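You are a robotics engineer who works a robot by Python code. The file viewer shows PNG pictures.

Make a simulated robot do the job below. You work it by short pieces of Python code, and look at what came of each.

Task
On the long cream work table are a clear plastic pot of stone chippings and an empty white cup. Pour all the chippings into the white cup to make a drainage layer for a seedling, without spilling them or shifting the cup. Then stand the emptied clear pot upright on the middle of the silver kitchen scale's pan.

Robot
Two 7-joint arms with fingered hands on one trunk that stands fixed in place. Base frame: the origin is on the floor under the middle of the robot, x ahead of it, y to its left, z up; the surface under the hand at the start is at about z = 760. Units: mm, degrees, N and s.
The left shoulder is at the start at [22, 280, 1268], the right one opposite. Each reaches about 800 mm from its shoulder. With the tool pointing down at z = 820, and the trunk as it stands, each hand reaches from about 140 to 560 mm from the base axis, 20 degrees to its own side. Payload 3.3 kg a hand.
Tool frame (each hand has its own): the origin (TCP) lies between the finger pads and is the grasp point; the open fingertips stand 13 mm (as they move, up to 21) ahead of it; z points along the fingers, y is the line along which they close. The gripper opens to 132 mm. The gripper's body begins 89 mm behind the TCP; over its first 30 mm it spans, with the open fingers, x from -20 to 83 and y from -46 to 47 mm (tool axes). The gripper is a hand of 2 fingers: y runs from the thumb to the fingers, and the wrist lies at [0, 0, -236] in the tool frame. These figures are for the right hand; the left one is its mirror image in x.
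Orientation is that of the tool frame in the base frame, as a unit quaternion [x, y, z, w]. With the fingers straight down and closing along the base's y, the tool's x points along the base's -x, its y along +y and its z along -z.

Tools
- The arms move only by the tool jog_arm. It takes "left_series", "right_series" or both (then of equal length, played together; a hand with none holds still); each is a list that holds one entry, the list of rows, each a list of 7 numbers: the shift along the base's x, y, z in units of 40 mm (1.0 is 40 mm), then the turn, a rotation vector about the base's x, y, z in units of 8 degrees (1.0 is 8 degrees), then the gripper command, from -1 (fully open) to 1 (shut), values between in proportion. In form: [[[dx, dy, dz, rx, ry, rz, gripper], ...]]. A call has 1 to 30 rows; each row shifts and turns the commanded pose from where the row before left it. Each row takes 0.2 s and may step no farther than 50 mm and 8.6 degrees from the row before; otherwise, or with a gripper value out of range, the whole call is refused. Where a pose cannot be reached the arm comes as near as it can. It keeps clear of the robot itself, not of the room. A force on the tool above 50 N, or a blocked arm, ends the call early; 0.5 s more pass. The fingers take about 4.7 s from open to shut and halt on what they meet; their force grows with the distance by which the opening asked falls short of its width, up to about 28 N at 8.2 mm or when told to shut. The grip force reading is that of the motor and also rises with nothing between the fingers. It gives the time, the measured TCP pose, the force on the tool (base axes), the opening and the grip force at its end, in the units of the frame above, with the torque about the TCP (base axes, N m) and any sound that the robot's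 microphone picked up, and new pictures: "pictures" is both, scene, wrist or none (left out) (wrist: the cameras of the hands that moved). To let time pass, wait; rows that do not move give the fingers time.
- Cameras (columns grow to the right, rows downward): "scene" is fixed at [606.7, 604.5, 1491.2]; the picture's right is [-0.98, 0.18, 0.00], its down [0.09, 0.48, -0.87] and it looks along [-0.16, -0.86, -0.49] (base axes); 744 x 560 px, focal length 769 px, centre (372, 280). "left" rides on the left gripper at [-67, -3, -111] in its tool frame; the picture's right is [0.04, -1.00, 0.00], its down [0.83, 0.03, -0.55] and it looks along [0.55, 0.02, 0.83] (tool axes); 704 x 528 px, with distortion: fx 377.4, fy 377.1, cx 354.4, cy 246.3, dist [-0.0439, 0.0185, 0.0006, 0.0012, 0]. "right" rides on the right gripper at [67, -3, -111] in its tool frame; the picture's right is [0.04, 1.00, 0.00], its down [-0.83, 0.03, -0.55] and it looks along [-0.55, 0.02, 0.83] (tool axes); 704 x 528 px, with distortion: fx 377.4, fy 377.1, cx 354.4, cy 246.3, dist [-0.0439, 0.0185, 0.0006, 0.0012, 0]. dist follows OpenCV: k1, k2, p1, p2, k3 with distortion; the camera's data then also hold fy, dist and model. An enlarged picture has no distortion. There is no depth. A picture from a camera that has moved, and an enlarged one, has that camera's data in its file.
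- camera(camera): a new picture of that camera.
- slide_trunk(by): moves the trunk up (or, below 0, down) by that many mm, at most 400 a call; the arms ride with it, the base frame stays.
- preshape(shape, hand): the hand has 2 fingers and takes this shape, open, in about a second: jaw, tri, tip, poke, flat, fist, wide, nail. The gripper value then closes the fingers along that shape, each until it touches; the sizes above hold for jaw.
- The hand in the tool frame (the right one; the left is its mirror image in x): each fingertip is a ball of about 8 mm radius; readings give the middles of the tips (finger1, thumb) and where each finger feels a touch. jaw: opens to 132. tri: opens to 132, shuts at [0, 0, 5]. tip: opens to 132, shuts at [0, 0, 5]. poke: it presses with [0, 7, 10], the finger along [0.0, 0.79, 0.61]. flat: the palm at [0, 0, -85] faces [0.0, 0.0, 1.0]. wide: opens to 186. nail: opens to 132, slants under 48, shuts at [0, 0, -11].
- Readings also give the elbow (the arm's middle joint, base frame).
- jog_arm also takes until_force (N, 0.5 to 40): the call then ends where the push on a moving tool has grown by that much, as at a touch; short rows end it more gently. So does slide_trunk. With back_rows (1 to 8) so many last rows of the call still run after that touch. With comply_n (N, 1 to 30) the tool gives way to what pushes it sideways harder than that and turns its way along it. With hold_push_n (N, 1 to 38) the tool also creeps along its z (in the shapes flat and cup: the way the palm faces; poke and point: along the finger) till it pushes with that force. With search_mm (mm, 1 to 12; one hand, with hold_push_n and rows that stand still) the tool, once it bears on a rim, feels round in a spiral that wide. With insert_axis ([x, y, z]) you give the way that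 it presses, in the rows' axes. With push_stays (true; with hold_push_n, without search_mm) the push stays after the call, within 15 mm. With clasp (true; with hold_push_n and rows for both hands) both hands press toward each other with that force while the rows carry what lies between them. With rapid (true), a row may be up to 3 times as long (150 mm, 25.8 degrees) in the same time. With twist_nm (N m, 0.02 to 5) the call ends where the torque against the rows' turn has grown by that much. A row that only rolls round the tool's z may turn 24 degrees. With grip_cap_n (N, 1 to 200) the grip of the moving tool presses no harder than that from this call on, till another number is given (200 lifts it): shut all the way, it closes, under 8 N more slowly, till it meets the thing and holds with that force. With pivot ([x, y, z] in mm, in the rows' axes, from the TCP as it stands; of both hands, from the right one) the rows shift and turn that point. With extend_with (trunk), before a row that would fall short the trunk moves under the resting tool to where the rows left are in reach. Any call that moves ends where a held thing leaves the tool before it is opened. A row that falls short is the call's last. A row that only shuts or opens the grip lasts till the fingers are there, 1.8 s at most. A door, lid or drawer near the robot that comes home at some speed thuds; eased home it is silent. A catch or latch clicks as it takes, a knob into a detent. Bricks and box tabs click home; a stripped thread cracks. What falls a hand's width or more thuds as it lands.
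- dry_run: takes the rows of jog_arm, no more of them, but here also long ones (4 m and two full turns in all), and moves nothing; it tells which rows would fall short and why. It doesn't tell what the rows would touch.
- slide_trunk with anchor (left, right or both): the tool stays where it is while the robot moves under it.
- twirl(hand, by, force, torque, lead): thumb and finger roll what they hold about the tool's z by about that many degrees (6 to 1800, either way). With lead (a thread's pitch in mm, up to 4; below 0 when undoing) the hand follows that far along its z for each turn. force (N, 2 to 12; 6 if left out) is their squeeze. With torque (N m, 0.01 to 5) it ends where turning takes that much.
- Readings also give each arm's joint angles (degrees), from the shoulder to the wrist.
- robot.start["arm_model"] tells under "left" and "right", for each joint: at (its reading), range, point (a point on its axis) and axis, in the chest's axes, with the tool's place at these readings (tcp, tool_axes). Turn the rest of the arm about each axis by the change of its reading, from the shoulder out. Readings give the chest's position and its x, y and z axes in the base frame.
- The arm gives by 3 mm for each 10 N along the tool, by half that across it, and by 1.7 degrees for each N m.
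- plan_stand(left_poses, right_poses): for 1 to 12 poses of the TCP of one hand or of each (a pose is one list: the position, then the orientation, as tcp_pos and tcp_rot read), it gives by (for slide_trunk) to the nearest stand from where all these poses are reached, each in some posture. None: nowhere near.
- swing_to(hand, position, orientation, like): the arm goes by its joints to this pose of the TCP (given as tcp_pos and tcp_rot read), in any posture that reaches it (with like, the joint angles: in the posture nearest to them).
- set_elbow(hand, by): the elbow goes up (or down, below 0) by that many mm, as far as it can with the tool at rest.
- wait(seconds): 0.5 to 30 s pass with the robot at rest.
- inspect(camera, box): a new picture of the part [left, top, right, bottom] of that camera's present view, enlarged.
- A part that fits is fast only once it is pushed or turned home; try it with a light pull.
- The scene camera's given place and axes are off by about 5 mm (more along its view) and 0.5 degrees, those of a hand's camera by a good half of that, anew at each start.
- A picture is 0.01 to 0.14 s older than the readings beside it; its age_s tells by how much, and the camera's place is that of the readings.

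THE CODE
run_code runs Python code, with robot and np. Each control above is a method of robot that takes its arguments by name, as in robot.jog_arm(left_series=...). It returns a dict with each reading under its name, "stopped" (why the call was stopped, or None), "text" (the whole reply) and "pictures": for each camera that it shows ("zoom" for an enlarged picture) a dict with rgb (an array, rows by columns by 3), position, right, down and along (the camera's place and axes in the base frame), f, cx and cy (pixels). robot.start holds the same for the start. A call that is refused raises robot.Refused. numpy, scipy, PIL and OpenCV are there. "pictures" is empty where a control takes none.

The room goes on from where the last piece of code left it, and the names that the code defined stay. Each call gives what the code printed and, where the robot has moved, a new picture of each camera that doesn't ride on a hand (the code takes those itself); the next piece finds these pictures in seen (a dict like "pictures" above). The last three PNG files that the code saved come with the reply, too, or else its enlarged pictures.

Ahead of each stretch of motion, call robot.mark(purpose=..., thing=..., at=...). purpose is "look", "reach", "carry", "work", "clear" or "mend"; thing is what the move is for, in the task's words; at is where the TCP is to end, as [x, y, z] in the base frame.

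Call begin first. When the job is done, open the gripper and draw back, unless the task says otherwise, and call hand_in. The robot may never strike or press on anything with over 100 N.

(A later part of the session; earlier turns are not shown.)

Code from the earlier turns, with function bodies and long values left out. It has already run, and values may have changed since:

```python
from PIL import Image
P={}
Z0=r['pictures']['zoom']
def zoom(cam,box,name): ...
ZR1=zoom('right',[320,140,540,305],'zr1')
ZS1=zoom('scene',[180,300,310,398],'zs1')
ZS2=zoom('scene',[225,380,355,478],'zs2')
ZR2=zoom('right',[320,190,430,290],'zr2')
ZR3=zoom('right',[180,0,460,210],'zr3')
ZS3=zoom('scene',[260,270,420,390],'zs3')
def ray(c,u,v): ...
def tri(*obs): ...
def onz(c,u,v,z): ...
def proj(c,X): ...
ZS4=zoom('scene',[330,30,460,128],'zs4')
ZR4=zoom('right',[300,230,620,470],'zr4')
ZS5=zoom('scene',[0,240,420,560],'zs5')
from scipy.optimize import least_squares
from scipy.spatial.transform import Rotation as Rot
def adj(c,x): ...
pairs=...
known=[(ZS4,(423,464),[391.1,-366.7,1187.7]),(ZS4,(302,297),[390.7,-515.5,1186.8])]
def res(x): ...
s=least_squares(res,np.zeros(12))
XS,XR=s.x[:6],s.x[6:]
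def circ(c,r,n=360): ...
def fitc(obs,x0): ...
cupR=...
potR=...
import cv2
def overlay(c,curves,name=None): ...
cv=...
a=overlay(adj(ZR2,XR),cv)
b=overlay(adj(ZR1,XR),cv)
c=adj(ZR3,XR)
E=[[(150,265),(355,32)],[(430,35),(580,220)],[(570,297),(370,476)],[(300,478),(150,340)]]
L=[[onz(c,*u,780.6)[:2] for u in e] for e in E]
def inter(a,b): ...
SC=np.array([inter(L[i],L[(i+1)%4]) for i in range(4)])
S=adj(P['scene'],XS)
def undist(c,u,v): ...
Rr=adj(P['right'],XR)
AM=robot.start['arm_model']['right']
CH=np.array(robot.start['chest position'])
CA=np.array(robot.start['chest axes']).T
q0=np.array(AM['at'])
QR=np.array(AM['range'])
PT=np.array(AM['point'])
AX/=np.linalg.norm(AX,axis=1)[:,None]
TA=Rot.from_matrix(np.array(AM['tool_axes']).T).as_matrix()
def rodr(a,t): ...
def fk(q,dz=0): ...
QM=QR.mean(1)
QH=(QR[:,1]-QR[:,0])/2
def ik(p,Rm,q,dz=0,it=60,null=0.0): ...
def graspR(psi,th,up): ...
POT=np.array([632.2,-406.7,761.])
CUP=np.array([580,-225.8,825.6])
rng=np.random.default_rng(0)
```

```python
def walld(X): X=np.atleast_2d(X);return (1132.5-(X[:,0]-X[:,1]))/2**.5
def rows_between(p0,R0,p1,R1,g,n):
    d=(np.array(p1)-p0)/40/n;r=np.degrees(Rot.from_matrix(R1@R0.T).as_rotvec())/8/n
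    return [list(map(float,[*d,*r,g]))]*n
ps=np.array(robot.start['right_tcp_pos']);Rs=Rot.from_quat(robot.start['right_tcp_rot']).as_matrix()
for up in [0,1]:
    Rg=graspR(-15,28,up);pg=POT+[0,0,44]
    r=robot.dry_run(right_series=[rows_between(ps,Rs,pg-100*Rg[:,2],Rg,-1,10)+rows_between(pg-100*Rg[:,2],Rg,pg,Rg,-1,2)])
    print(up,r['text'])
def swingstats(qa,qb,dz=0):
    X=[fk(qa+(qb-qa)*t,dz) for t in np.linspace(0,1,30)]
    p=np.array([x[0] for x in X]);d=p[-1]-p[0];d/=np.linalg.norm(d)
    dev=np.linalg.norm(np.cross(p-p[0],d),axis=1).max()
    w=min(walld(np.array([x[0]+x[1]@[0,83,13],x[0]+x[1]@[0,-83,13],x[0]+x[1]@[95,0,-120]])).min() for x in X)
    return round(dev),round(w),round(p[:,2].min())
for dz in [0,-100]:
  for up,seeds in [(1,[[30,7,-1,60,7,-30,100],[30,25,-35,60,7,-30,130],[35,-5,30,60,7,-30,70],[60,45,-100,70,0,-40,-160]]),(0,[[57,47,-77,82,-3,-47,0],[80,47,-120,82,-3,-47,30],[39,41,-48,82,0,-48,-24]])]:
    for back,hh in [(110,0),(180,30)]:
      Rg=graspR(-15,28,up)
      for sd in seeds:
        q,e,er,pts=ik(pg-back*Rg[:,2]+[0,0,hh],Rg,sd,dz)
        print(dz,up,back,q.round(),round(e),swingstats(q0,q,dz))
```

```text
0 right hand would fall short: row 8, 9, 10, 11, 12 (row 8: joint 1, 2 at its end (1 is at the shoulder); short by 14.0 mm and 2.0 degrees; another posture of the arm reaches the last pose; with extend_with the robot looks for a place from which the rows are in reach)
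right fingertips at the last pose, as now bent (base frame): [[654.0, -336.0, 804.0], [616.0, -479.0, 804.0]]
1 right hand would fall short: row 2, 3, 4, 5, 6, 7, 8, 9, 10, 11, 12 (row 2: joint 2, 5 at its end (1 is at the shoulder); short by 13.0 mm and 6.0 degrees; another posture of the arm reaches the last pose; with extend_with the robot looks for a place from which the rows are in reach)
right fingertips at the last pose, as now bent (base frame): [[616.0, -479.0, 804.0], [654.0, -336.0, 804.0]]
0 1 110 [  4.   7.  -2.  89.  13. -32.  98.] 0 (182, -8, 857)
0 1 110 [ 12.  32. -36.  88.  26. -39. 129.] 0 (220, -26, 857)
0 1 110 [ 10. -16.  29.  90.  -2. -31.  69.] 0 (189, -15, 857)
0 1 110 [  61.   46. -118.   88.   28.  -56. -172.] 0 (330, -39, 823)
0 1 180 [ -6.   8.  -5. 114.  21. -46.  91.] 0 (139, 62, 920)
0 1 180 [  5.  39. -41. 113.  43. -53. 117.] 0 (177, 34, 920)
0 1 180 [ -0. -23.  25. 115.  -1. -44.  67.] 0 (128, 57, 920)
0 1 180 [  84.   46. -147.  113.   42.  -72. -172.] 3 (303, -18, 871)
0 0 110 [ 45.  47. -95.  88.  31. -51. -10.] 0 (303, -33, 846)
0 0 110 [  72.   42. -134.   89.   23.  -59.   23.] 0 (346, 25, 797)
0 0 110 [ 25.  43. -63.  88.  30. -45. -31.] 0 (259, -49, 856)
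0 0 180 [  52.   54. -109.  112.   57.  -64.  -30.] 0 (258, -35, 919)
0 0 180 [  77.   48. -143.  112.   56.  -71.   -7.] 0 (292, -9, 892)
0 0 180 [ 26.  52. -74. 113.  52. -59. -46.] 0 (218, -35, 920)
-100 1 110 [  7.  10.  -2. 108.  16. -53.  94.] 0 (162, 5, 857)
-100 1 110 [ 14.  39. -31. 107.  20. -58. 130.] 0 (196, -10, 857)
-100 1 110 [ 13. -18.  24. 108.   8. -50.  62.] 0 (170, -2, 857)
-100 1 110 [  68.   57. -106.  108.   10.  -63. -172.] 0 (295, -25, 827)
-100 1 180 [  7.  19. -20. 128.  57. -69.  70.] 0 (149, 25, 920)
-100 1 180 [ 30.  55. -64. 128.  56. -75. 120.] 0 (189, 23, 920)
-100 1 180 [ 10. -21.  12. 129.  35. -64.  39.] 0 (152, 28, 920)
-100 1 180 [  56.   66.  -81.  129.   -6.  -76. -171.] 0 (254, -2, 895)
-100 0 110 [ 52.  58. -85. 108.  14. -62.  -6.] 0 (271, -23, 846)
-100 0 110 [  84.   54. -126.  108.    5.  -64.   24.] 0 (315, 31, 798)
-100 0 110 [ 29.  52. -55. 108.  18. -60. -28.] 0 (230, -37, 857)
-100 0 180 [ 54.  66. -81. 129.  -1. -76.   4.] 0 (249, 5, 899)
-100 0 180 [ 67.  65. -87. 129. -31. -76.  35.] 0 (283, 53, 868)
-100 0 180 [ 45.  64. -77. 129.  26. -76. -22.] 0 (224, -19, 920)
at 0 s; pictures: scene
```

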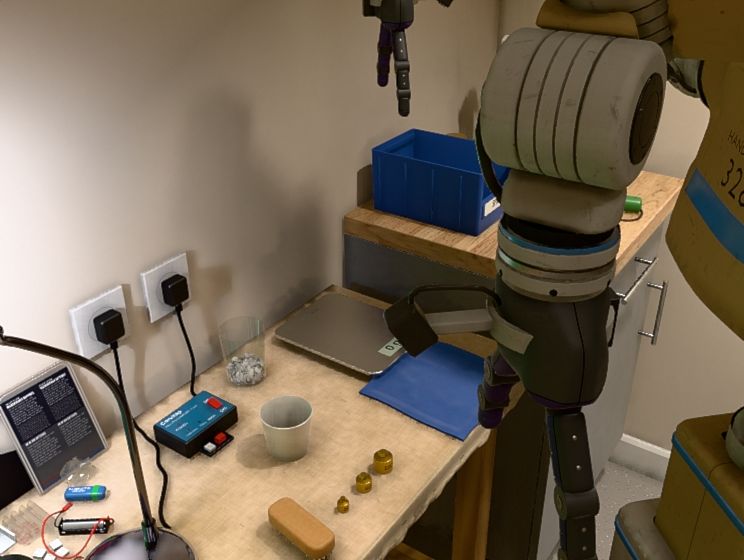

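```python
print('counter far corner',onz(S,683,180,871),'near edge',onz(S,495,262,871),'front',onz(S,620,250,871))
print('bin base',onz(S,374,208,871),onz(S,474,236,871))
b0=onz(S,374,208,871)
for z in [960,980,1000]: print(z,proj(S,np.r_[b0[:2],z]))
W=[onz(S,383,466,765),onz(S,363,487,765),onz(S,343,508,765)];print(W)
print('brush',onz(S,280,505,790),onz(S,325,545,790))
def sdbox(X,c,ang,h,ztop):
    a=np.radians(ang);u=np.array([np.cos(a),np.sin(a)]);v=np.array([-u[1],u[0]]);D=X[:,:2]-c
    q=np.c_[np.abs(D@u)-h[0],np.abs(D@v)-h[1],X[:,2]-ztop]
    return np.linalg.norm(np.maximum(q,0),axis=1)+np.minimum(q.max(1),0)
def sdcyl(X,c,r,ztop):
    q=np.c_[np.linalg.norm(X[:,:2]-np.array(c)[:2],axis=1)-r,X[:,2]-ztop]
    return np.linalg.norm(np.maximum(q,0),axis=1)+np.minimum(q.max(1),0)
uu=np.array([1,1])/2**.5;nn=np.array([-1,1])/2**.5
def env(X):
    return dict(wall=walld(X),table=sdbox(X,np.array([460,-671])+uu*800+nn*216,45,[800,216],766),scale=sdbox(X,np.array([451.4,-481]),45,[85,110],781),
      cup=sdcyl(X,CUP,36,826),charger=sdbox(X,np.array([703,-284]),45,[50,33],800),w0=sdcyl(X,W[0],13,792),w1=sdcyl(X,W[1],10,786),w2=sdcyl(X,W[2],8,780),
      counter=sdbox(X,np.array([422,-740])-uu*400+nn*260,45,[400,260],872),bin=sdbox(X,b0[:2]-uu*100+nn*110,45,[100,120],995),plug=sdbox(X,np.array([720,-418]),45,[18,18],945),brush=sdbox(X,np.array([575,-60]),110,[50,20],792),lamp=sdcyl(X,[755,-67],60,1100))
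def handsph(w):
    s=[]
    for sg in [1,-1]:
        s+=[[0,sg*(w/2+8),5,9],[0,sg*(w/2+9),-9,10],[0,sg*(w/2+10),-22,13],[0,sg*(w/2+13),-40,13],[0,sg*(w/2+16),-58,15],[0,sg*(w/4+25),-82,15],[0,sg*26,-110,26]]
    s+=[[0,0,-135,40],[0,0,-175,36],[0,0,-236,52],[75,-3,-123,25],[45,0,-135,22]]
    return np.array(s,float)
def clear(p,R,w,pts=None):
    H=handsph(w);X=p+H[:,:3]@R.T;r=H[:,3]
    if pts is not None:
        X=np.r_[X,[pts[3]+(pts[4]-pts[3])*t for t in [0,.33,.66,1]]];r=np.r_[r,[65,60,55,50]]
    d={k:float((v-r).min()) for k,v in env(X).items()};k=min(d,key=d.get);return d[k],k,d
HG=44.;HP=90.4;RP=35.2
def pourpose(psi2,th,alpha,T,back,h,hg=HG,dep=6):
    a=np.radians(psi2+alpha);pd=np.array([np.cos(a),np.sin(a),0]);k=np.cross([0,0,1],pd)
    Rt=rodr(k,np.radians(T));R0=graspR(psi2,th,1)
    L=CUP-back*pd+[0,0,h]
    return L+Rt@(-RP*pd-[0,0,HP-hg]+dep*R0[:,2]),Rt@R0
for th in [15,20,28]:
  for alpha in [60,75,90]:
    for psi2 in [-20,-5,10]:
        q,e,er,pts=ik(POT+[0,0,44],graspR(-18,th,1),[30,7,-1,41,7,-10,100],0,null=.3);qg=q
        m=1e9;cl=(1e9,);em=0
        for T in range(0,141,10):
            p,R=pourpose(psi2,th,alpha,T,np.interp(T,[0,50,85],[60,35,14]),np.interp(T,[0,50,90,120],[60,30,8,0]))
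            q,e,er,pts=ik(p,R,q,0,null=.1);em=max(em,e);m=min(m,(QH-np.abs(q-QM)).min());c=clear(p,R,64,pts)
            if c[0]<cl[0]:cl=(round(c[0]),c[1],T)
        print(th,alpha,psi2,round(em),round(m),cl,q.round(),{k:round(v) for k,v in c[2].items() if v<40})
```

```text
counter far corner [-308.12631487 -784.87091157  871.        ] near edge [ 198.26449838 -504.98336103  871.        ] front [ -30.87480676 -506.64375098  871.        ]
bin base [ 361.13562838 -767.17136727  871.        ] [ 204.24947988 -609.06033165  871.        ]
960 [[373.80563069 165.34976781]]
980 [[373.74261694 155.41313491]]
1000 [[373.67875359 145.34252923]]
[array([ 458.71159855, -162.98715125,  765.        ]), array([ 491.62392258, -129.44859985,  765.        ]), array([522.45810431, -98.02773186, 765.        ])]
brush [600.40670726 -92.78528265 790.        ] [553.88237889 -21.21177259 790.        ]
15 60 -20 302 0 (14, 'cup', 0) [ -66.  147.   14.  133.   70. -115.   46.] {'cup': 26, 'brush': 17}
15 60 -5 262 0 (14, 'cup', 0) [ 94.  36. 136.   2.  84.  18. 172.] {'cup': 26, 'w2': 37, 'brush': 18}
15 60 10 251 0 (14, 'cup', 0) [  39.  -23. -109.    2.   -7.  -36.   77.] {'cup': 26, 'w1': 31, 'w2': 31, 'brush': 34}
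15 75 -20 205 0 (12, 'cup', 0) [ 31. -23. -96.   4.  28. -68.  46.] {'table': 28, 'cup': 21, 'w1': 28, 'w2': 20, 'brush': 16}
15 75 -5 35 0 (11, 'w1', 140) [ 41. -23.  49.  10.   4.  75. -92.] {'table': 28, 'cup': 21, 'w0': 34, 'w1': 11, 'w2': 23}
15 75 10 0 2 (10, 'w1', 140) [ 34. -21.   4.  19.  44.  43. -43.] {'table': 28, 'cup': 21, 'w0': 11, 'w1': 10}
15 90 -20 41 1 (-1, 'w1', 140) [ 38. -19.  26.   8.  17.  73. -68.] {'table': 12, 'cup': 17, 'w0': 14, 'w1': -1, 'w2': 26}
15 90 -5 0 9 (-2, 'w0', 140) [ 29. -14.   4.  20.  25.  54. -46.] {'table': 12, 'cup': 17, 'w0': -2, 'w1': 11}
15 90 10 0 21 (3, 'w0', 140) [ 25.  -2. -25.  28.  34.  42. -21.] {'table': 12, 'cup': 17, 'w0': 3, 'w1': 35}
20 60 -20 369 0 (9, 'brush', 140) [ 170.  131.  147.  137.  -51. -115.  105.] {'table': 34, 'cup': 24, 'brush': 9}
20 60 -5 166 0 (8, 'brush', 140) [ 46. -23. 105.   2. -76.  60. 172.] {'table': 34, 'cup': 24, 'w2': 35, 'brush': 8}
20 60 10 353 0 (14, 'cup', 0) [  76.    8. -147.  144.   84. -115. -172.] {'table': 34, 'cup': 24, 'w1': 29, 'w2': 24, 'brush': 23}
20 75 -20 524 0 (5, 'brush', 140) [ 170.  147. -147.  144.  -84. -115.   74.] {'table': 20, 'cup': 20, 'w1': 32, 'w2': 19, 'brush': 5}
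20 75 -5 232 0 (10, 'w1', 140) [  66.   41.  -96.  104.  -59. -115.  105.] {'table': 20, 'cup': 20, 'w0': 37, 'w1': 10, 'w2': 17, 'brush': 29}
20 75 10 0 1 (4, 'w1', 140) [ 36. -20.  36.  14.   4.  62. -83.] {'table': 20, 'cup': 20, 'w0': 14, 'w1': 4, 'w2': 32}
20 90 -20 412 0 (0, 'w1', 140) [-23. -23.  18. 144.  -2.  -0. -85.] {'table': 6, 'cup': 14, 'w0': 13, 'w1': 0, 'w2': 21, 'brush': 40}
20 90 -5 11 7 (4, 'w0', 140) [ 31. -13.  22.  16.  -2.  65. -72.] {'table': 6, 'cup': 14, 'w0': 4, 'w1': 6}
20 90 10 0 15 (2, 'w0', 140) [ 30.  -6.   0.  17.   9.  59. -48.] {'table': 6, 'cup': 14, 'w0': 2, 'w1': 26}
28 60 -20 314 0 (4, 'brush', 140) [ -66.  147.   13.  130.   62. -115.   47.] {'table': 20, 'cup': 22, 'brush': 4}
28 60 -5 341 0 (-4, 'brush', 140) [ -66.  147.   17.  131.   55. -115.   49.] {'table': 20, 'cup': 22, 'w2': 37, 'brush': -4}
28 60 10 105 0 (6, 'brush', 140) [ 42. -23. 112.   2. -78.  41. 172.] {'table': 20, 'cup': 22, 'w1': 32, 'w2': 20, 'brush': 6}
28 75 -20 182 0 (-7, 'brush', 140) [  78.   -7.  147.   94.   84. -115.   74.] {'table': 9, 'cup': 15, 'w0': 40, 'w1': 32, 'w2': 25, 'brush': -7}
28 75 -5 965 0 (9, 'table', 140) [ 37. -23.  34. 132.  84. -86. 172.] {'table': 9, 'cup': 15, 'w0': 29, 'w1': 18, 'w2': 15, 'brush': 14}
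28 75 10 518 0 (3, 'w1', 140) [ -5. -23. -88.   2.  51. -21.  17.] {'table': 9, 'cup': 15, 'w0': 18, 'w1': 3, 'w2': 22, 'brush': 39}
28 90 -20 644 0 (-17, 'table', 140) [  -8.  -23.  147.  144.   84.  115. -172.] {'table': -17, 'cup': 9, 'w0': -4, 'w1': 5, 'w2': 19, 'brush': 25}
28 90 -5 579 0 (-17, 'table', 140) [  79.  -12.   66.   67.  -84.  115. -172.] {'table': -17, 'cup': 9, 'w0': -1, 'w1': 6, 'w2': 31}
28 90 10 94 9 (-17, 'table', 140) [ 13.  -9.   3.  51. -14.  50. -72.] {'table': -17, 'cup': 9, 'w0': 8, 'w1': 17}
at 0 s; pictures: none, as the robot has not moved
```

```python
from scipy.spatial.transform import Slerp
HG=42.
def pourpose(pyaw,th,alpha,T,back,h,hg=42.,dep=6):
    a=np.radians(pyaw);pd=np.array([np.cos(a),np.sin(a),0]);k=np.cross([0,0,1],pd)
    Rt=rodr(k,np.radians(T));R0=graspR(pyaw-alpha,th,1)
    L=CUP-back*pd+[0,0,h]
    return L+Rt@(-RP*pd-[0,0,HP-hg]+dep*R0[:,2]),Rt@R0
def interp(A,B,n):
    sl=Slerp([0,1],Rot.from_matrix([A[1],B[1]]))
    return [(A[0]+(B[0]-A[0])*t,sl(t).as_matrix()) for t in np.linspace(0,1,n+1)[1:]]
SCL=np.array([451.4,-481,780.6])
def track(path,q,dz,null=.05):
    m=1e9;cl=(1e9,);em=0;q4=1e9;Q=[]
    for i,(p,R) in enumerate(path):
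        q,e,er,pts=ik(p,R,q,dz,null=null);em=max(em,e);m=min(m,(QH-np.abs(q-QM)).min());c=clear(p,R,64,pts);q4=min(q4,q[3]);Q.append(q)
        if c[0]<cl[0]:cl=(round(c[0]),c[1],i)
    return (round(em),round(m),round(q4),cl),Q
for dz in [0,-60]:
 for th in [20,26]:
  for alpha in [45,58]:
    for pyaw in [105,125]:
        Rg=graspR(-14,th,1);G=(POT+[0,0,HG]+6*Rg[:,2],Rg)
        q,e,er,pts=ik(*G,[30,7,-1,41,7,-10,100],dz)
        U=(G[0]+[-10,10,70],Rg);pp=[pourpose(pyaw,th,alpha,T,np.interp(T,[0,50,85],[60,35,14]),np.interp(T,[0,50,90,120],[60,30,8,0])) for T in range(60,141,10)]
        path=[G]+interp(G,U,2)+interp(U,pp[0],6)+pp
        s,Q=track(path,q,dz)
        print(dz,th,alpha,pyaw,s,Q[0].round(),Q[-6].round(),Q[-1].round())
```

```text
0 20 45 105 (0, 18, 20, (24, 'table', 0)) [ 37.   7.   0.  20.   8.  13. 100.] [ 42.  29. -58.  76.  -9. -56.  58.] [  56.    3. -119.   46.   26.  -82.   45.]
0 20 45 125 (0, 14, 16, (22, 'w0', 17)) [ 37.   7.   0.  20.   8.  13. 100.] [ 46.  32. -57.  69. -20. -33.  51.] [  45.   15. -104.   55.   58.  -49.    5.]
0 20 58 105 (0, 18, 20, (14, 'w0', 17)) [ 37.   7.   0.  20.   8.  13. 100.] [ 32.  27. -57.  77.  19. -44.  40.] [ 38.  -1. -95.  27.  64. -42.  10.]
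0 20 58 125 (0, 18, 20, (18, 'w0', 17)) [ 37.   7.   0.  20.   8.  13. 100.] [ 36.  33. -52.  70.  -4. -22.  42.] [ 31.  16. -75.  54.  53. -14.  -5.]
0 26 45 105 (0, 18, 29, (16, 'w1', 17)) [ 33.   7.  -0.  33.   6.  -3. 100.] [ 43.  25. -63.  74.   2. -62.  52.] [  51.   -5. -121.   29.   24.  -79.   49.]
0 26 45 125 (0, 20, 22, (12, 'w0', 17)) [ 33.   7.  -0.  33.   6.  -3. 100.] [ 41.  29. -54.  72. -11. -41.  42.] [  41.    7. -103.   40.   62.  -45.    6.]
0 26 58 105 (0, 11, 13, (11, 'w0', 17)) [ 33.   7.  -0.  33.   6.  -3. 100.] [ 34.  23. -61.  73.  30. -48.  35.] [  42.   -6. -122.   13.   46.  -63.   42.]
0 26 58 125 (0, 25, 33, (9, 'w0', 17)) [ 33.   7.  -0.  33.   6.  -3. 100.] [ 32.  29. -49.  72.   4. -28.  35.] [ 30.   7. -72.  38.  59.  -6.  -2.]
-60 20 45 105 (0, 22, 56, (24, 'table', 0)) [ 25.   8.  -1.  56.   8. -11. 100.] [ 44.  30. -48.  85. -24. -64.  63.] [  67.   11. -116.   69.    4.  -93.   60.]
-60 20 45 125 (0, 19, 23, (22, 'w0', 17)) [ 25.   8.  -1.  56.   8. -11. 100.] [ 45.  33. -43.  78. -33. -42.  50.] [  53.   21. -108.   73.   65.  -59.   -4.]
-60 20 58 105 (0, 7, 54, (14, 'w0', 17)) [ 25.   8.  -1.  56.   8. -11. 100.] [ 34.  31. -53.  89.  14. -54.  40.] [  46.    9. -104.   54.   77.  -58.   -6.]
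-60 20 58 125 (0, 31, 52, (18, 'w0', 17)) [ 25.   8.  -1.  56.   8. -11. 100.] [ 35.  35. -42.  82. -14. -31.  43.] [ 31.  24. -72.  75.  52. -23. -16.]
-60 26 45 105 (0, 20, 59, (16, 'w1', 17)) [ 25.   9.  -0.  59.   6. -21. 100.] [ 46.  29. -56.  84. -14. -70.  60.] [  66.    6. -119.   60.    2.  -95.   64.]
-60 26 45 125 (0, 13, 41, (12, 'w0', 17)) [ 25.   9.  -0.  59.   6. -21. 100.] [ 44.  32. -47.  81. -24. -49.  48.] [  54.   15. -117.   62.   71.  -62.   -1.]
-60 26 58 105 (0, 10, 40, (11, 'w0', 17)) [ 25.   9.  -0.  59.   6. -21. 100.] [ 40.  30. -65.  86.  26. -60.  39.] [  49.    3. -118.   40.   74.  -67.    7.]
-60 26 58 125 (0, 24, 59, (9, 'w0', 17)) [ 25.   9.  -0.  59.   6. -21. 100.] [ 33.  32. -43.  84.  -4. -38.  37.] [ 32.  19. -74.  66.  60. -19. -15.]
at 0 s; pictures: none, as the robot has not moved
```

```python
TH=20
for dz in [0,-50]:
  for psi3 in [-20,-35,-50]:
    Rp=graspR(psi3,TH,1)
    for sd in [[0,-10,20,100,0,-40,90],[0,10,-10,100,0,-40,100],[10,35,-45,100,0,-40,110]]:
        q,e,er,pts=ik(SCL+[0,0,HG]+6*Rp[:,2],Rp,sd,dz)
        print(dz,psi3,q.round(),round(e),pts[3].round(),{k:round(v) for k,v in clear(SCL+[0,0,HG]+6*Rp[:,2],Rp,100,pts)[2].items() if v<90})
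out=[]
for x in [380,420,460,500]:
  for y in [-240,-290,-340]:
    for z in [900,950,1000]:
      for psi in [-15,5,25]:
        for th in [25,45,60]:
          q,e,er,pts=ik(np.array([x,y,z]),graspR(psi,th,1),[-5,15,-15,105,15,-50,95],0)
          if e<1 and (QH-np.abs(q-QM)).min()>8: out.append((swingstats(q0,q),(x,y,z,psi,th),q.round()))
out.sort(key=lambda o:-o[0][1])
for o in out[:12]:print(o)
print()
for o in [o for o in out if o[1][0]>=460][:12]:print(o)
```

```text
0 -20 [ -5.  -1.  29.  86.  -9. -10.  91.] 0 [  16. -291.  976.] {'table': 44, 'scale': 29, 'counter': 36}
0 -20 [-10.  15.   5.  86.  11. -10. 109.] 0 [  -3. -359.  987.] {'table': 44, 'scale': 29, 'counter': 24}
0 -20 [ -6.  36. -28.  84.  34. -17. 133.] 0 [  20. -442. 1024.] {'table': 44, 'scale': 29, 'counter': 25}
0 -35 [-1. -8. 22. 85. 14. -9. 86.] 0 [  39. -251.  978.] {'table': 44, 'scale': 29, 'counter': 78}
0 -35 [ -4.   6.   1.  83.  31. -13. 102.] 0 [  26. -312.  977.] {'table': 44, 'scale': 29, 'counter': 47}
0 -35 [  0.  25. -30.  80.  50. -26. 123.] 0 [  44. -390.  998.] {'table': 44, 'scale': 29, 'counter': 39}
0 -50 [  8. -14.  19.  76.  35.  -2.  84.] 0 [  85. -222.  989.] {'table': 44, 'scale': 29}
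0 -50 [  6.  -2.  -1.  73.  49. -11.  98.] 0 [  78. -270.  981.] {'table': 44, 'scale': 29, 'counter': 87}
0 -50 [  9.  13. -30.  68.  64. -28. 117.] 0 [  90. -333.  988.] {'table': 44, 'scale': 29, 'counter': 63}
-50 -20 [ -7.  -1.  29.  98. -10. -21.  93.] 0 [   8. -288.  926.] {'table': 44, 'scale': 29, 'counter': 11}
-50 -20 [-13.  17.   7.  98.  10. -21. 109.] 0 [ -16. -368.  941.] {'table': 44, 'scale': 29, 'counter': -4}
-50 -20 [ -9.  42. -27.  97.  35. -27. 132.] 0 [  11. -467.  992.] {'table': 44, 'scale': 29, 'counter': 6}
-50 -35 [ -3.  -9.  20.  97.  16. -19.  82.] 0 [  32. -245.  928.] {'table': 44, 'scale': 29, 'counter': 61}
-50 -35 [ -6.   7.   0.  96.  33. -23.  97.] 0 [  17. -317.  928.] {'table': 44, 'scale': 29, 'counter': 16}
-50 -35 [ -1.  29. -29.  93.  53. -34. 116.] 0 [  38. -410.  956.] {'table': 44, 'scale': 29, 'counter': 4}
-50 -50 [  6. -15.  16.  89.  38. -11.  77.] 0 [  77. -214.  939.] {'table': 44, 'scale': 29}
-50 -50 [  4.  -1.  -3.  87.  54. -19.  89.] 0 [  69. -273.  929.] {'table': 44, 'scale': 29, 'counter': 51}
-50 -50 [  9.  16. -31.  82.  71. -35. 105.] 0 [  86. -349.  941.] {'table': 44, 'scale': 29, 'counter': 14}
((103, 156, 975), (380, -340, 1000, 25, 25), array([-28.,  38.,  31., 132., -49., -14., 146.]))
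((122, 155, 980), (420, -340, 1000, 25, 25), array([-14.,  36.,  27., 125., -56., -17., 145.]))
((106, 154, 938), (380, -340, 950, 25, 25), array([-29.,  35.,  24., 124., -40., -11., 133.]))
((152, 153, 897), (380, -340, 900, 25, 45), array([-10.,  33.,  22., 121., -71., -32., 147.]))
((157, 153, 958), (420, -290, 1000, 25, 25), array([-12.,  33.,  18., 131., -52., -27., 146.]))
((186, 152, 883), (380, -290, 900, 25, 45), array([ -7.,  26.,  16., 125., -73., -41., 150.]))
((144, 151, 919), (380, -290, 950, 25, 25), array([-27.,  33.,  14., 129., -35., -20., 131.]))
((111, 151, 898), (380, -340, 900, 25, 25), array([-28.,  32.,  18., 114., -36.,  -7., 123.]))
((123, 151, 941), (420, -340, 950, 25, 25), array([-18.,  34.,  21., 118., -46., -14., 133.]))
((222, 150, 863), (380, -240, 900, 25, 45), array([ -5.,  18.,  11., 128., -75., -51., 151.]))
((144, 148, 886), (380, -290, 900, 25, 25), array([-27.,  29.,   9., 119., -29., -15., 120.]))
((192, 148, 934), (420, -240, 1000, 25, 25), array([ -9.,  31.,   6., 134., -45., -37., 144.]))

((168, 146, 962), (460, -290, 1000, 25, 25), array([ -1.,  29.,  16., 123., -58., -29., 143.]))
((198, 145, 939), (460, -240, 1000, 25, 25), array([  0.,  26.,   6., 126., -51., -38., 142.]))
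((167, 143, 928), (460, -290, 950, 25, 25), array([ -7.,  28.,  11., 115., -45., -25., 130.]))
((196, 139, 908), (460, -240, 950, 25, 25), array([ -6.,  24.,   3., 119., -38., -32., 127.]))
((195, 134, 876), (460, -240, 900, 25, 25), array([ -8.,  22.,  -1., 110., -29., -25., 116.]))
((168, 134, 891), (460, -290, 900, 25, 25), array([ -9.,  25.,   7., 106., -38., -19., 119.]))
((138, 129, 983), (460, -340, 1000, 25, 25), array([ -2.,  33.,  23., 117., -61., -21., 142.]))
((139, 124, 943), (460, -340, 950, 25, 25), array([ -7.,  32.,  18., 110., -50., -17., 131.]))
((203, 124, 943), (500, -240, 1000, 25, 25), array([  8.,  21.,   7., 117., -54., -39., 137.]))
((203, 121, 912), (500, -240, 950, 25, 25), array([  3.,  21.,   2., 110., -41., -33., 124.]))
((182, 120, 950), (460, -290, 1000, 5, 25), array([ -7.,  24.,  -3., 132., -14., -55., 124.]))
((146, 120, 935), (460, -340, 950, 5, 25), array([-13.,  25.,   5., 122., -18., -39., 124.]))
at 0 s; pictures: none, as the robot has not moved
```

```python
for (x,y,z,psi,th) in [(460,-340,950,5,25),(460,-360,950,0,25),(450,-360,930,-5,25)]:
  for sd in [[-13,25,5,122,-18,-39,124],[-13,5,20,122,-18,-39,110],[-13,45,-15,122,-5,-39,135]]:
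    q,e,er,pts=ik(np.array([x,y,z]),graspR(psi,th,1),sd,0)
    D={}
    tr=[]
    for t in np.linspace(0,1,41):
        p,R,pts,_=fk(q0+(q-q0)*t);tr.append(p)
        for k,v in clear(p,R,132,pts)[2].items(): D[k]=min(D.get(k,1e9),round(v))
    print((x,y,z,psi),q.round(),swingstats(q0,q),{k:v for k,v in D.items() if v<160})
  print(np.array(tr)[::8].round().tolist())
Rg=graspR(-14,24,1)
print(robot.plan_stand(right_poses=[[*map(float,POT+[0,0,HG]+6*Rg[:,2]),*map(float,Rot.from_matrix(Rg).as_quat())]])['text'])
ZS6=zoom('scene',[360,260,560,410],'zs6')
print(proj(adj(ZS6,XS),np.array([[521.9,278,1259.4],[541.9,278,1259.4],[521.9,278,1279.4]])))
```

```text
(460, -340, 950, 5) [-13.  25.   5. 122. -18. -39. 124.] (146, 120, 935) {'wall': 117, 'table': 109, 'scale': 94, 'cup': 141, 'counter': 72, 'bin': 91}
(460, -340, 950, 5) [-11.  12.  16. 121. -31. -40. 118.] (144, 123, 937) {'wall': 121, 'table': 111, 'scale': 96, 'cup': 142, 'counter': 63, 'bin': 87}
(460, -340, 950, 5) [-12.  44. -12. 122.   0. -38. 133.] (151, 108, 940) {'wall': 107, 'table': 114, 'scale': 99, 'cup': 141, 'counter': 109, 'bin': 97}
[[387.0, -441.0, 1194.0], [397.0, -522.0, 1111.0], [411.0, -532.0, 1022.0], [432.0, -486.0, 960.0], [453.0, -414.0, 940.0], [460.0, -340.0, 950.0]]
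(460, -360, 950, 0) [-14.  23.   6. 122. -13. -41. 120.] (135, 109, 942) {'wall': 109, 'table': 114, 'scale': 99, 'cup': 143, 'counter': 69, 'bin': 90}
(460, -360, 950, 0) [-11.  10.  17. 121. -26. -42. 114.] (132, 111, 944) {'wall': 112, 'table': 117, 'scale': 102, 'cup': 144, 'counter': 64, 'bin': 85}
(460, -360, 950, 0) [-12.  42. -12. 122.   5. -41. 130.] (141, 98, 947) {'wall': 98, 'table': 118, 'scale': 103, 'cup': 143, 'counter': 110, 'bin': 98}
[[387.0, -441.0, 1194.0], [401.0, -522.0, 1111.0], [419.0, -533.0, 1023.0], [442.0, -490.0, 965.0], [460.0, -426.0, 947.0], [460.0, -360.0, 950.0]]
(450, -360, 930, -5) [-16.  15.   3. 121.  -2. -40. 108.] (128, 113, 930) {'wall': 108, 'table': 102, 'scale': 87, 'cup': 132, 'counter': 69, 'bin': 77}
(450, -360, 930, -5) [-14.   2.  15. 121. -14. -41. 100.] (124, 115, 930) {'wall': 112, 'table': 105, 'scale': 90, 'cup': 132, 'counter': 65, 'bin': 72}
(450, -360, 930, -5) [-14.  34. -14. 121.  16. -41. 118.] (137, 102, 930) {'wall': 98, 'table': 106, 'scale': 91, 'cup': 132, 'counter': 87, 'bin': 84}
[[387.0, -441.0, 1194.0], [405.0, -522.0, 1103.0], [426.0, -528.0, 1012.0], [448.0, -484.0, 955.0], [461.0, -424.0, 937.0], [450.0, -360.0, 930.0]]
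by: -200.0
zs6 (560, 744, 3) {'position': array([ 606.7,  604.5, 1491.2]), 'right': array([-0.9841,  0.1777,  0.    ]), 'down': array([ 0.0869,  0.4811, -0.8723]), 'along': array([-0.1551, -0.8584, -0.4889]), 'f': 2861.8, 'cx': 44.6, 'cy': 75.4, 'age_s': 0.065}
[[232.82137682 338.28144725]
 [ 93.82862716 353.38736858]
 [236.45876662 218.33766978]]
at 0 s; pictures: scene, zs6.png
```

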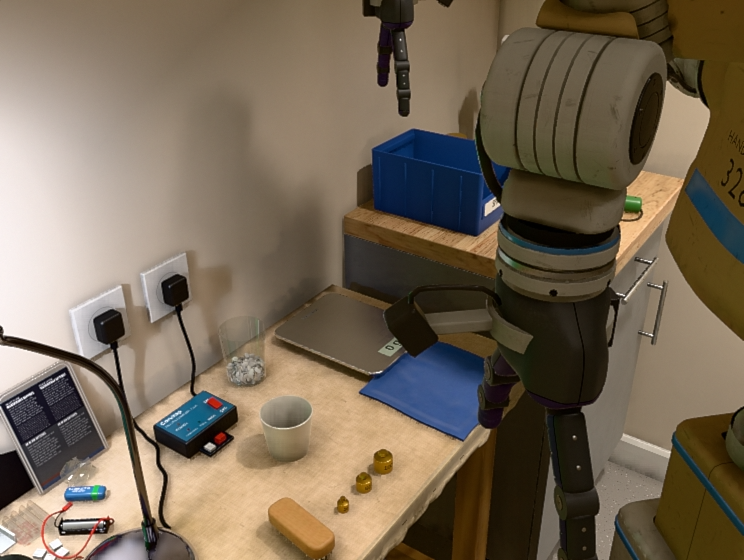

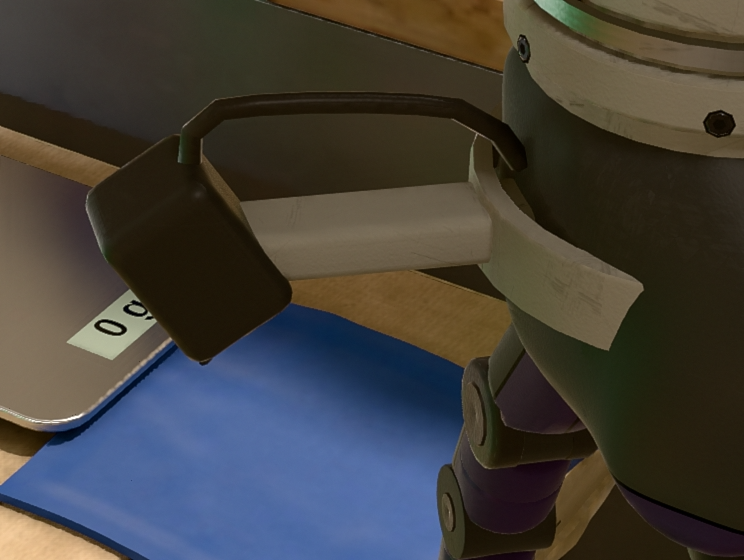

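```python
robot.mark(purpose='reach',thing='clear plastic pot',at=[637,-408,801])
Rw=graspR(0,25,1)
try:
    r=robot.swing_to(hand='right',position=[460,-360,950],orientation=list(map(float,Rot.from_matrix(Rw).as_quat())),like=[-14,28,1,122,-8,-41,123])
    print(r['text'])
    C1=robot.camera(camera='right')['pictures']['right'];Image.fromarray(C1['rgb']).save('c1.png')
except robot.Refused as e: print('refused',e)
```

```text
time: 3.6
left_tcp_pos: [454.7, 279.3, 1147.8]
left_tcp_rot: [0.0, 1.0, 0.0, -0.001]
left_contact_force: [0.0, -0.5, -0.1]
left_ft_torque: [0.02, 0.0, 0.02]
left_gripper_width: 131.6
left_gripper_force: 0.0
left_shape: jaw
left_fingertips: [[0.1, 74.5, 4.5], [0.0, -74.8, 4.9]]
left_joint angles: [131.7, 18.5, -128.7, 72.8, -81.3, 43.3, -135.9]
left_elbow: [247.2, 351.1, 1441.0]
right_tcp_pos: [461.9, -359.9, 948.8]
right_tcp_rot: [0.843, 0.001, 0.537, 0.0]
right_contact_force: [0.9, -0.9, -0.3]
right_ft_torque: [-0.01, 0.02, -0.01]
right_gripper_width: 131.9
right_gripper_force: 0.1
right_shape: jaw
right_fingertips: [[-0.1, 74.1, 4.3], [0.3, -74.7, 5.2]]
right_joint angles: [-14.3, 26.7, 2.9, 122.1, -9.6, -40.7, 122.0]
right_elbow: [-14.7, -412.1, 1009.8]
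trunk travel left (down, up): [-550.0, 211.0]
chest position: [6.2, -1.2, 1268.3]
chest axes: [[0.9999, 0.0, -0.0135], [0.0, 1.0, 0.0005], [0.0135, -0.0005, 0.9999]]
at 4 s; pictures: scene, c1.png
```

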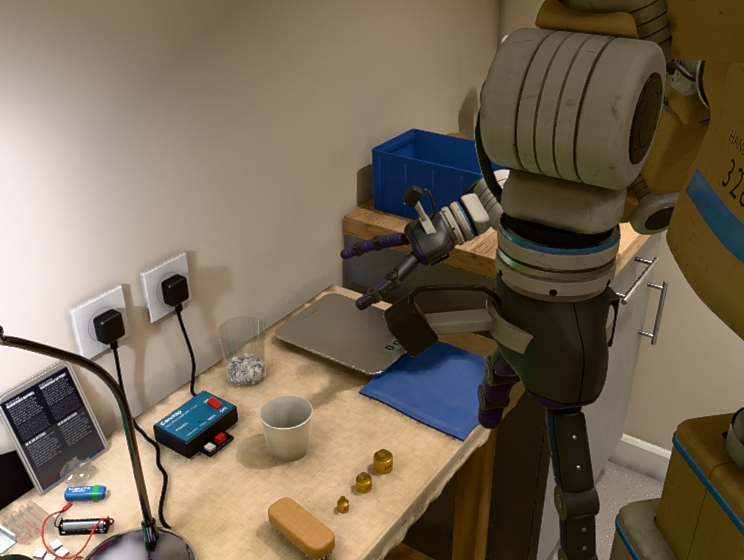

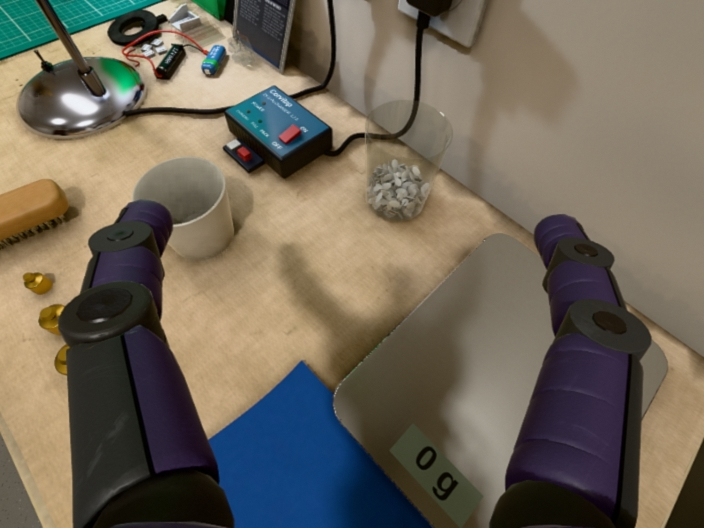

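```python
r1=r
ZA1=zoom('right',[320,90,500,225],'za1')
ZA2=zoom('right',[110,80,350,265],'za2')
ZA3=zoom('right',[270,340,520,527],'za3')
```

```text
za1 (525, 704, 3) {'position': array([ 389.4, -358.5, 1056.1]), 'right': array([ 0.0156, -0.999 ,  0.0403]), 'down': array([-0.853 , -0.0343, -0.5208]), 'along': array([ 0.5217, -0.0263, -0.8527]), 'f': 1444.5, 'cx': 136.8, 'cy': 606.4, 'age_s': 0.022}
za2 (525, 704, 3) {'position': array([ 389.4, -358.5, 1056.1]), 'right': array([ 0.0156, -0.999 ,  0.0403]), 'down': array([-0.853 , -0.0343, -0.5208]), 'along': array([ 0.5217, -0.0263, -0.8527]), 'f': 1045.6, 'cx': 704.9, 'cy': 472.2, 'age_s': 0.022}
za3 (525, 704, 3) {'position': array([ 389.4, -358.5, 1056.1]), 'right': array([ 0.0156, -0.999 ,  0.0403]), 'down': array([-0.853 , -0.0343, -0.5208]), 'along': array([ 0.5217, -0.0263, -0.8527]), 'f': 1027.4, 'cx': 239.7, 'cy': -256.0, 'age_s': 0.022}
at 4 s; pictures: za1.png, za2.png, za3.png
```

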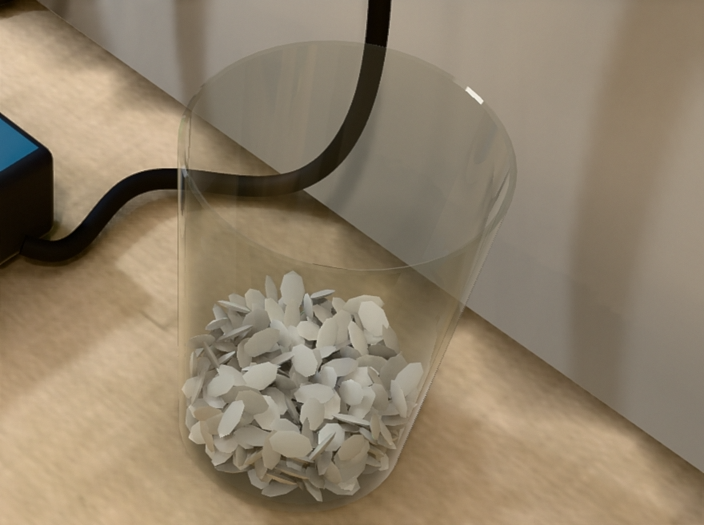

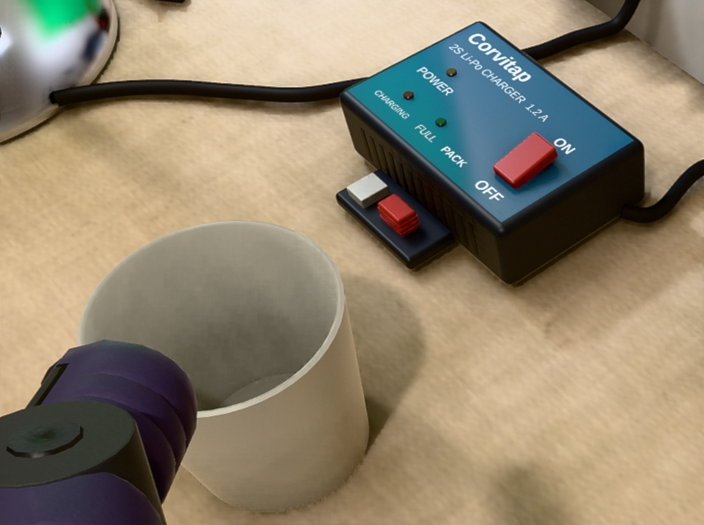

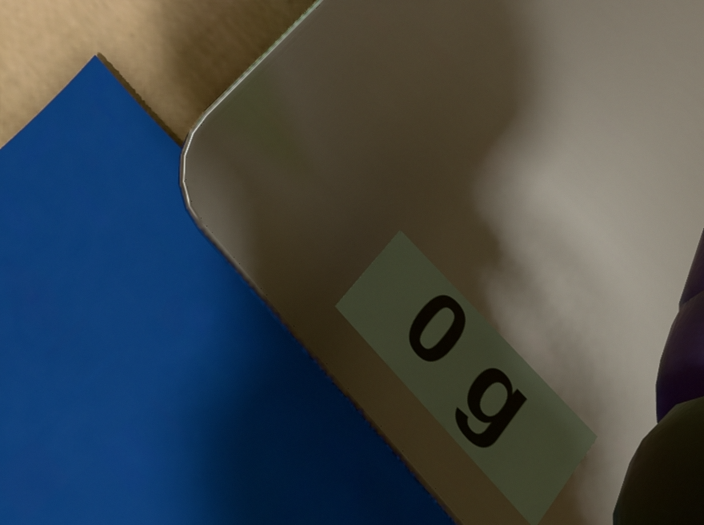

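```python
ZS7=zoom('scene',[310,220,440,318],'zs7')
ZS8=zoom('scene',[140,375,270,473],'zs8')
ZA4=zoom('right',[0,170,280,380],'za4')
```

```text
zs7 (560, 744, 3) {'position': array([ 606.7,  604.5, 1491.2]), 'right': array([-0.9841,  0.1777,  0.    ]), 'down': array([ 0.0869,  0.4811, -0.8723]), 'along': array([-0.1551, -0.8584, -0.4889]), 'f': 4396.0, 'cx': 354.9, 'cy': 342.9, 'age_s': 0.113}
zs8 (560, 744, 3) {'position': array([ 606.7,  604.5, 1491.2]), 'right': array([-0.9841,  0.1777,  0.    ]), 'down': array([ 0.0869,  0.4811, -0.8723]), 'along': array([-0.1551, -0.8584, -0.4889]), 'f': 4396.0, 'cx': 1326.3, 'cy': -542.9, 'age_s': 0.113}
za4 (525, 704, 3) {'position': array([ 389.4, -358.5, 1056.1]), 'right': array([ 0.0156, -0.999 ,  0.0403]), 'down': array([-0.853 , -0.0343, -0.5208]), 'along': array([ 0.5217, -0.0263, -0.8527]), 'f': 914.8, 'cx': 884.8, 'cy': 191.3, 'age_s': 0.022}
at 4 s; pictures: zs7.png, zs8.png, za4.png
```

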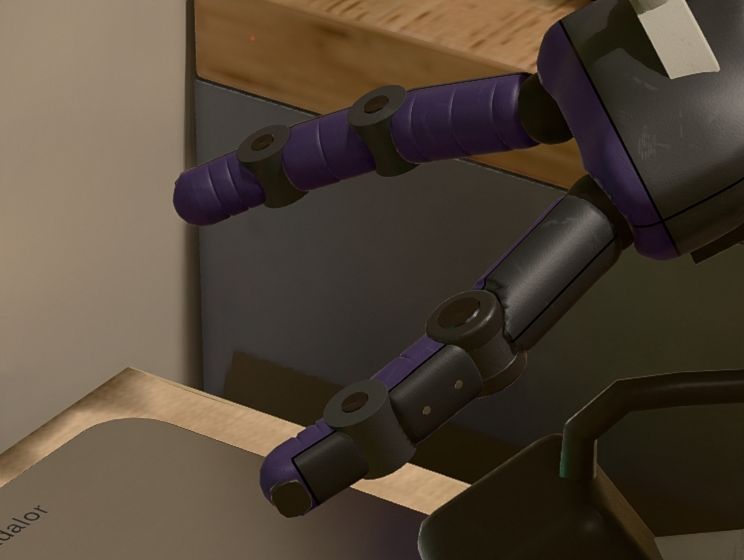

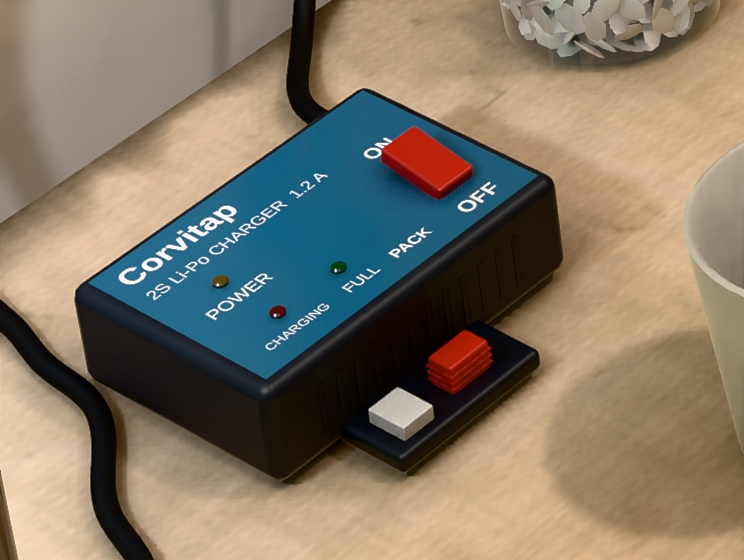

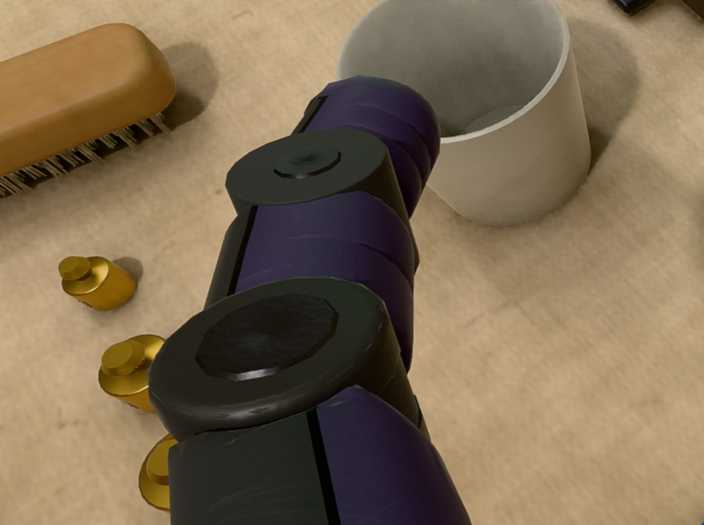

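```python
def adjh(c,x):
    B=np.c_[c['right'],c['down'],c['along']]
    return adj(c,np.r_[B@x[:3],B@x[3:6]])
def isS(c): return abs(c['position'][2]-1491.2)<.01
def AD(c,x): return adj(c,x[:6]) if isS(c) else adjh(c,x[6:12])
feats={'tab':[(ZR3,26,278),(ZS3,337,68)],'d1':[(ZR3,497,232),(ZS3,548,380),(ZA3,400,230)],'d2':[(ZR3,531,200),(ZS3,605,403),(ZA3,335,306)],
'0':[(ZR3,485,190),(ZS3,603,362),(ZA3,437,328)],'d3':[(ZR3,421,141),(ZA3,597,436)],'H':[(ZR3,276,415),(ZS3,202,224)],'cloth':[(ZR3,629,316),(Z0,476,326),(ZA3,96,55)],
'ledg':[(ZR1,411,414),(ZS8,339,267),(ZA2,441,122)],'ledr':[(ZR1,431,436),(ZS8,278,312),(ZA2,409,95)],'ledy':[(ZR1,401,455),(ZS8,220,282),(ZA2,452,72)],
'white':[(ZR1,461,375),(ZS8,401,408),(ZA2,366,186)],'sock1':[(ZR4,157,314),(ZS5,250,57)],'sock2':[(ZR4,268,393),(ZS5,124,124)],'sock1b':[(ZR4,70,250),(ZS5,326,21)],
'w2':[(ZA4,73,265),(ZS5,601,451)],'w1':[(ZA4,120,353),(ZS5,636,410)]}
def pose(r): return np.array(r['right_tcp_pos']),Rot.from_quat(r['right_tcp_rot']).as_matrix()
p1,R1=pose(r1)
known2=known+[(ZS7,(202,197),p1+R1@[-0.1,74.1,4.3]),(ZS7,(292,481),p1+R1@[0.3,-74.7,5.2])]
rims={'cup':[(ZR1,[(482,260),(639,235),(570,180),(553,315)]),(ZS2,[(198,197),(502,172),(360,88),(335,281),(240,124),(440,252),(460,115)]),(ZA2,[(245,221),(344,295),(80,332),(210,417),(300,377),(130,256),(310,240)])],
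'pot':[(ZR2,[(202,335),(454,335),(313,437),(245,414),(400,418)]),(ZS1,[(219,177),(489,152),(375,91),(330,235),(270,112),(450,108),(260,222)]),(ZA1,[(178,135),(517,172),(335,40),(370,270),(477,92),(230,66)])]}
def tri0(obs):
    A=np.zeros((3,3));b=np.zeros(3);R=[ray(*o) for o in obs]
    for p,d in R: M=np.eye(3)-np.outer(d,d);A+=M;b+=M@p
    x=np.linalg.solve(A,b);return x,np.concatenate([np.cross(x-p,d) for p,d in R])
def res2(x):
    r=list(x[:3]/np.array([4,7,5]))+list(x[3:6]/0.4)+list(x[6:9]/2.5)+list(x[9:12]/0.25)
    for k,o in feats.items(): r+=list(tri0([(AD(c,x),u,v) for c,u,v in o])[1]/(1.0 if 'sock' in k else .5))
    for c,u,X in known2: r+=list((proj(AD(c,x),np.array(X))[0]-u)/4)
    for j,k in enumerate(['cup','pot']):
        y=x[12+4*j:16+4*j]
        for c,pts in rims[k]:
            cc=AD(c,x)
            for u in pts: r.append((np.hypot(*(onz(cc,*u,y[2])[:2]-y[:2]))-y[3])/.6)
    return np.array(r)
s=least_squares(res2,np.r_[np.zeros(12),580,-226,826,35,632,-407,851,35]);XX=s.x
print(XX.round(2),np.sqrt(np.diag(np.linalg.inv(s.jac.T@s.jac))).round(2),np.sqrt((s.fun**2).mean()))
for k,o in feats.items(): x,e=tri0([(AD(c,XX),u,v) for c,u,v in o]);print(k,x.round(1),np.abs(e).max().round(1))
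cv=[circ(XX[16:19],XX[19]),circ([*XX[16:18],760.5],29.5),circ(XX[12:15],XX[15]),circ([*XX[12:14],760.5],28)]
Image.fromarray(np.hstack([overlay(AD(ZA1,XX),cv),overlay(AD(ZA2,XX),cv)])).save('o1.png')
```

```text
[-8.2000e-01 -2.5000e+00 -3.3600e+00 -1.3000e-01 -5.8000e-01  0.0000e+00
 -9.5000e-01 -2.1200e+00 -2.3200e+00  1.4000e-01  1.0000e-01  2.0000e-01
  5.8100e+02 -2.2631e+02  8.2617e+02  3.5570e+01  6.3248e+02 -4.0744e+02
  8.5201e+02  3.5380e+01] [2.67 2.62 2.79 0.15 0.09 0.14 0.6  0.81 0.71 0.1  0.07 0.15 0.67 0.47
 0.77 0.17 0.64 0.32 0.69 0.17] 0.4407027448032994
tab [ 460.1 -672.   762.3] 0.1
d1 [ 421.3 -408.   780.6] 0.1
d2 [ 404.6 -391.2  780.2] 0.3
0 [ 400.5 -415.5  780.4] 0.5
d3 [ 379.3 -449.9  781.5] 0.0
H [ 528.9 -531.9  781.2] 0.1
cloth [ 466.2 -327.4  766.1] 0.4
ledg [ 700.6 -266.9  794.6] 0.2
ledr [ 715.  -253.1  794.5] 0.1
ledy [ 729.1 -267.1  794.4] 0.2
white [ 688.1 -237.   773.8] 0.2
sock1 [ 761.4 -402.8  964.9] 0.2
sock2 [ 847.6 -317.6  963.1] 0.4
sock1b [ 703.  -459.6  963.9] 0.4
w2 [ 522.9 -100.8  780.8] 0.2
w1 [ 491.9 -132.4  784.9] 0.1
at 4 s; pictures: o1.png
```

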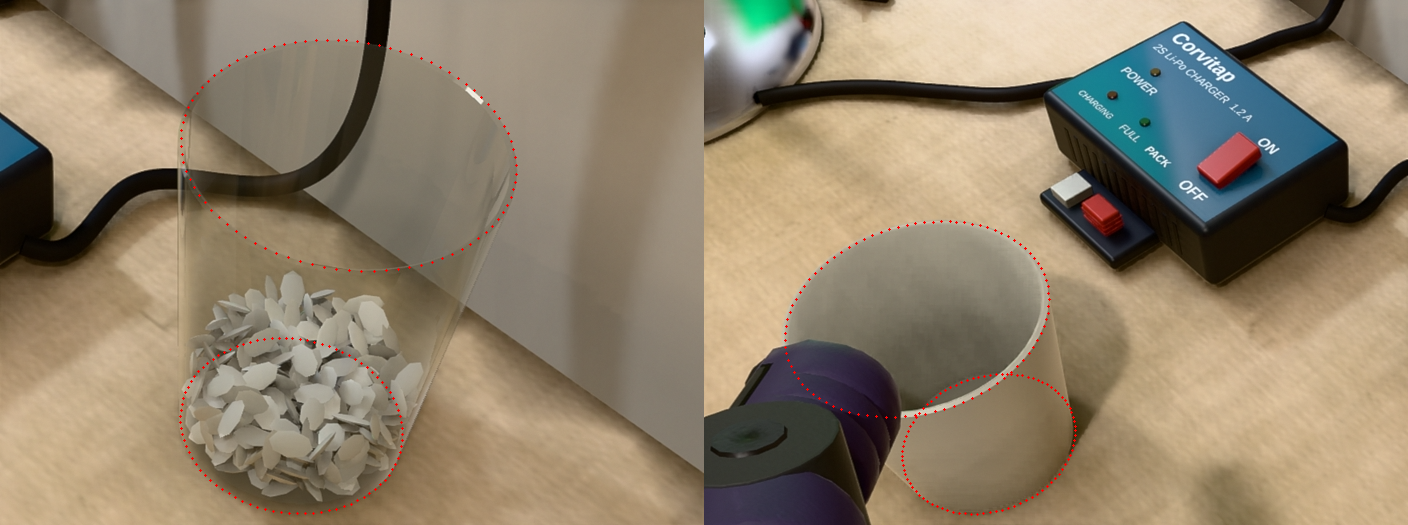

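```python
np.set_printoptions(suppress=True,linewidth=160)
POT=np.array([632.5,-407.4,761.5]);CUP=np.array([581,-226.3,826.2]);HP=90.5;RP=35.3;SCL=np.array([452,-481.8,781.])
Cc=AD(C1,XX)
for n,a,b in [('f dist',(262,141),(586,250)),('f mid',(376,104),(609,322)),('t dist',(354,402),(120,235)),('t mid',(460,311),(101,303))]:
    x,e=tri0([(AD(ZS7,XX),*a),(Cc,*undist(Cc,*b))]);print(n,(R1.T@(x-p1)).round(1),np.abs(e).max().round(1))
def mkrows(start,path,g):
    rows=[];p,R=start
    gs=g if hasattr(g,'__len__') else [g]*len(path)
    for (p2,R2),gg in zip(path,gs):
        rows.append([*map(float,(p2-p)/40),*map(float,np.degrees(Rot.from_matrix(R2@R.T).as_rotvec())/8),float(gg)]);p,R=p2,R2
    return rows
for th,psi,alpha,pyaw in [(20,-12,55,125),(24,-12,55,125),(24,-12,55,135),(24,-12,45,125)]:
    Rg=graspR(psi,th,1);G=(POT+[0,0,HG]+0*Rg[:,2],Rg);PG=(G[0]-75*Rg[:,2],Rg)
    U=(G[0]+[-10,10,70],Rg);pp=[pourpose(pyaw,th,alpha,T,np.interp(T,[0,50,85],[60,35,14]),np.interp(T,[0,50,90,120],[60,30,8,0]),dep=0) for T in range(60,141,10)]
    Rp=graspR(-42,th,1);PL=(SCL+[0,0,HG],Rp)
    path=interp((p1,R1),PG,3)+[G,U]+interp(U,pp[0],3)+pp+[pp[2]]+interp(pp[2],(PL[0]+[0,0,50],Rp),4)+[PL]
    print(th,psi,alpha,pyaw,robot.dry_run(right_series=[mkrows((p1,R1),path,-.4)])['text'])
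    print(track(path,np.array(r1['right_joint angles']),0)[0])
```

```text
f dist [  8.8  71.5 -17.8] 0.1
f mid [  9.4  59.8 -49.6] 0.0
t dist [  9.1 -69.2 -17.1] 0.2
t mid [ 10.9 -56.8 -48.9] 0.0
20 -12 55 125 every row is in reach
right fingertips at the last pose, as now bent (base frame): [[404.0, -540.0, 822.0], [503.0, -430.0, 822.0]]
(0, 28, 30, (19, 'w0', 16))
24 -12 55 125 every row is in reach
right fingertips at the last pose, as now bent (base frame): [[404.0, -540.0, 822.0], [503.0, -430.0, 822.0]]
(0, 24, 37, (11, 'w0', 16))
24 -12 55 135 every row is in reach
right fingertips at the last pose, as now bent (base frame): [[404.0, -540.0, 822.0], [503.0, -430.0, 822.0]]
(0, 14, 16, (22, 'w0', 16))
24 -12 45 125 every row is in reach
right fingertips at the last pose, as now bent (base frame): [[404.0, -540.0, 822.0], [503.0, -430.0, 822.0]]
(0, 16, 18, (15, 'w0', 16))
at 4 s; pictures: scene
```

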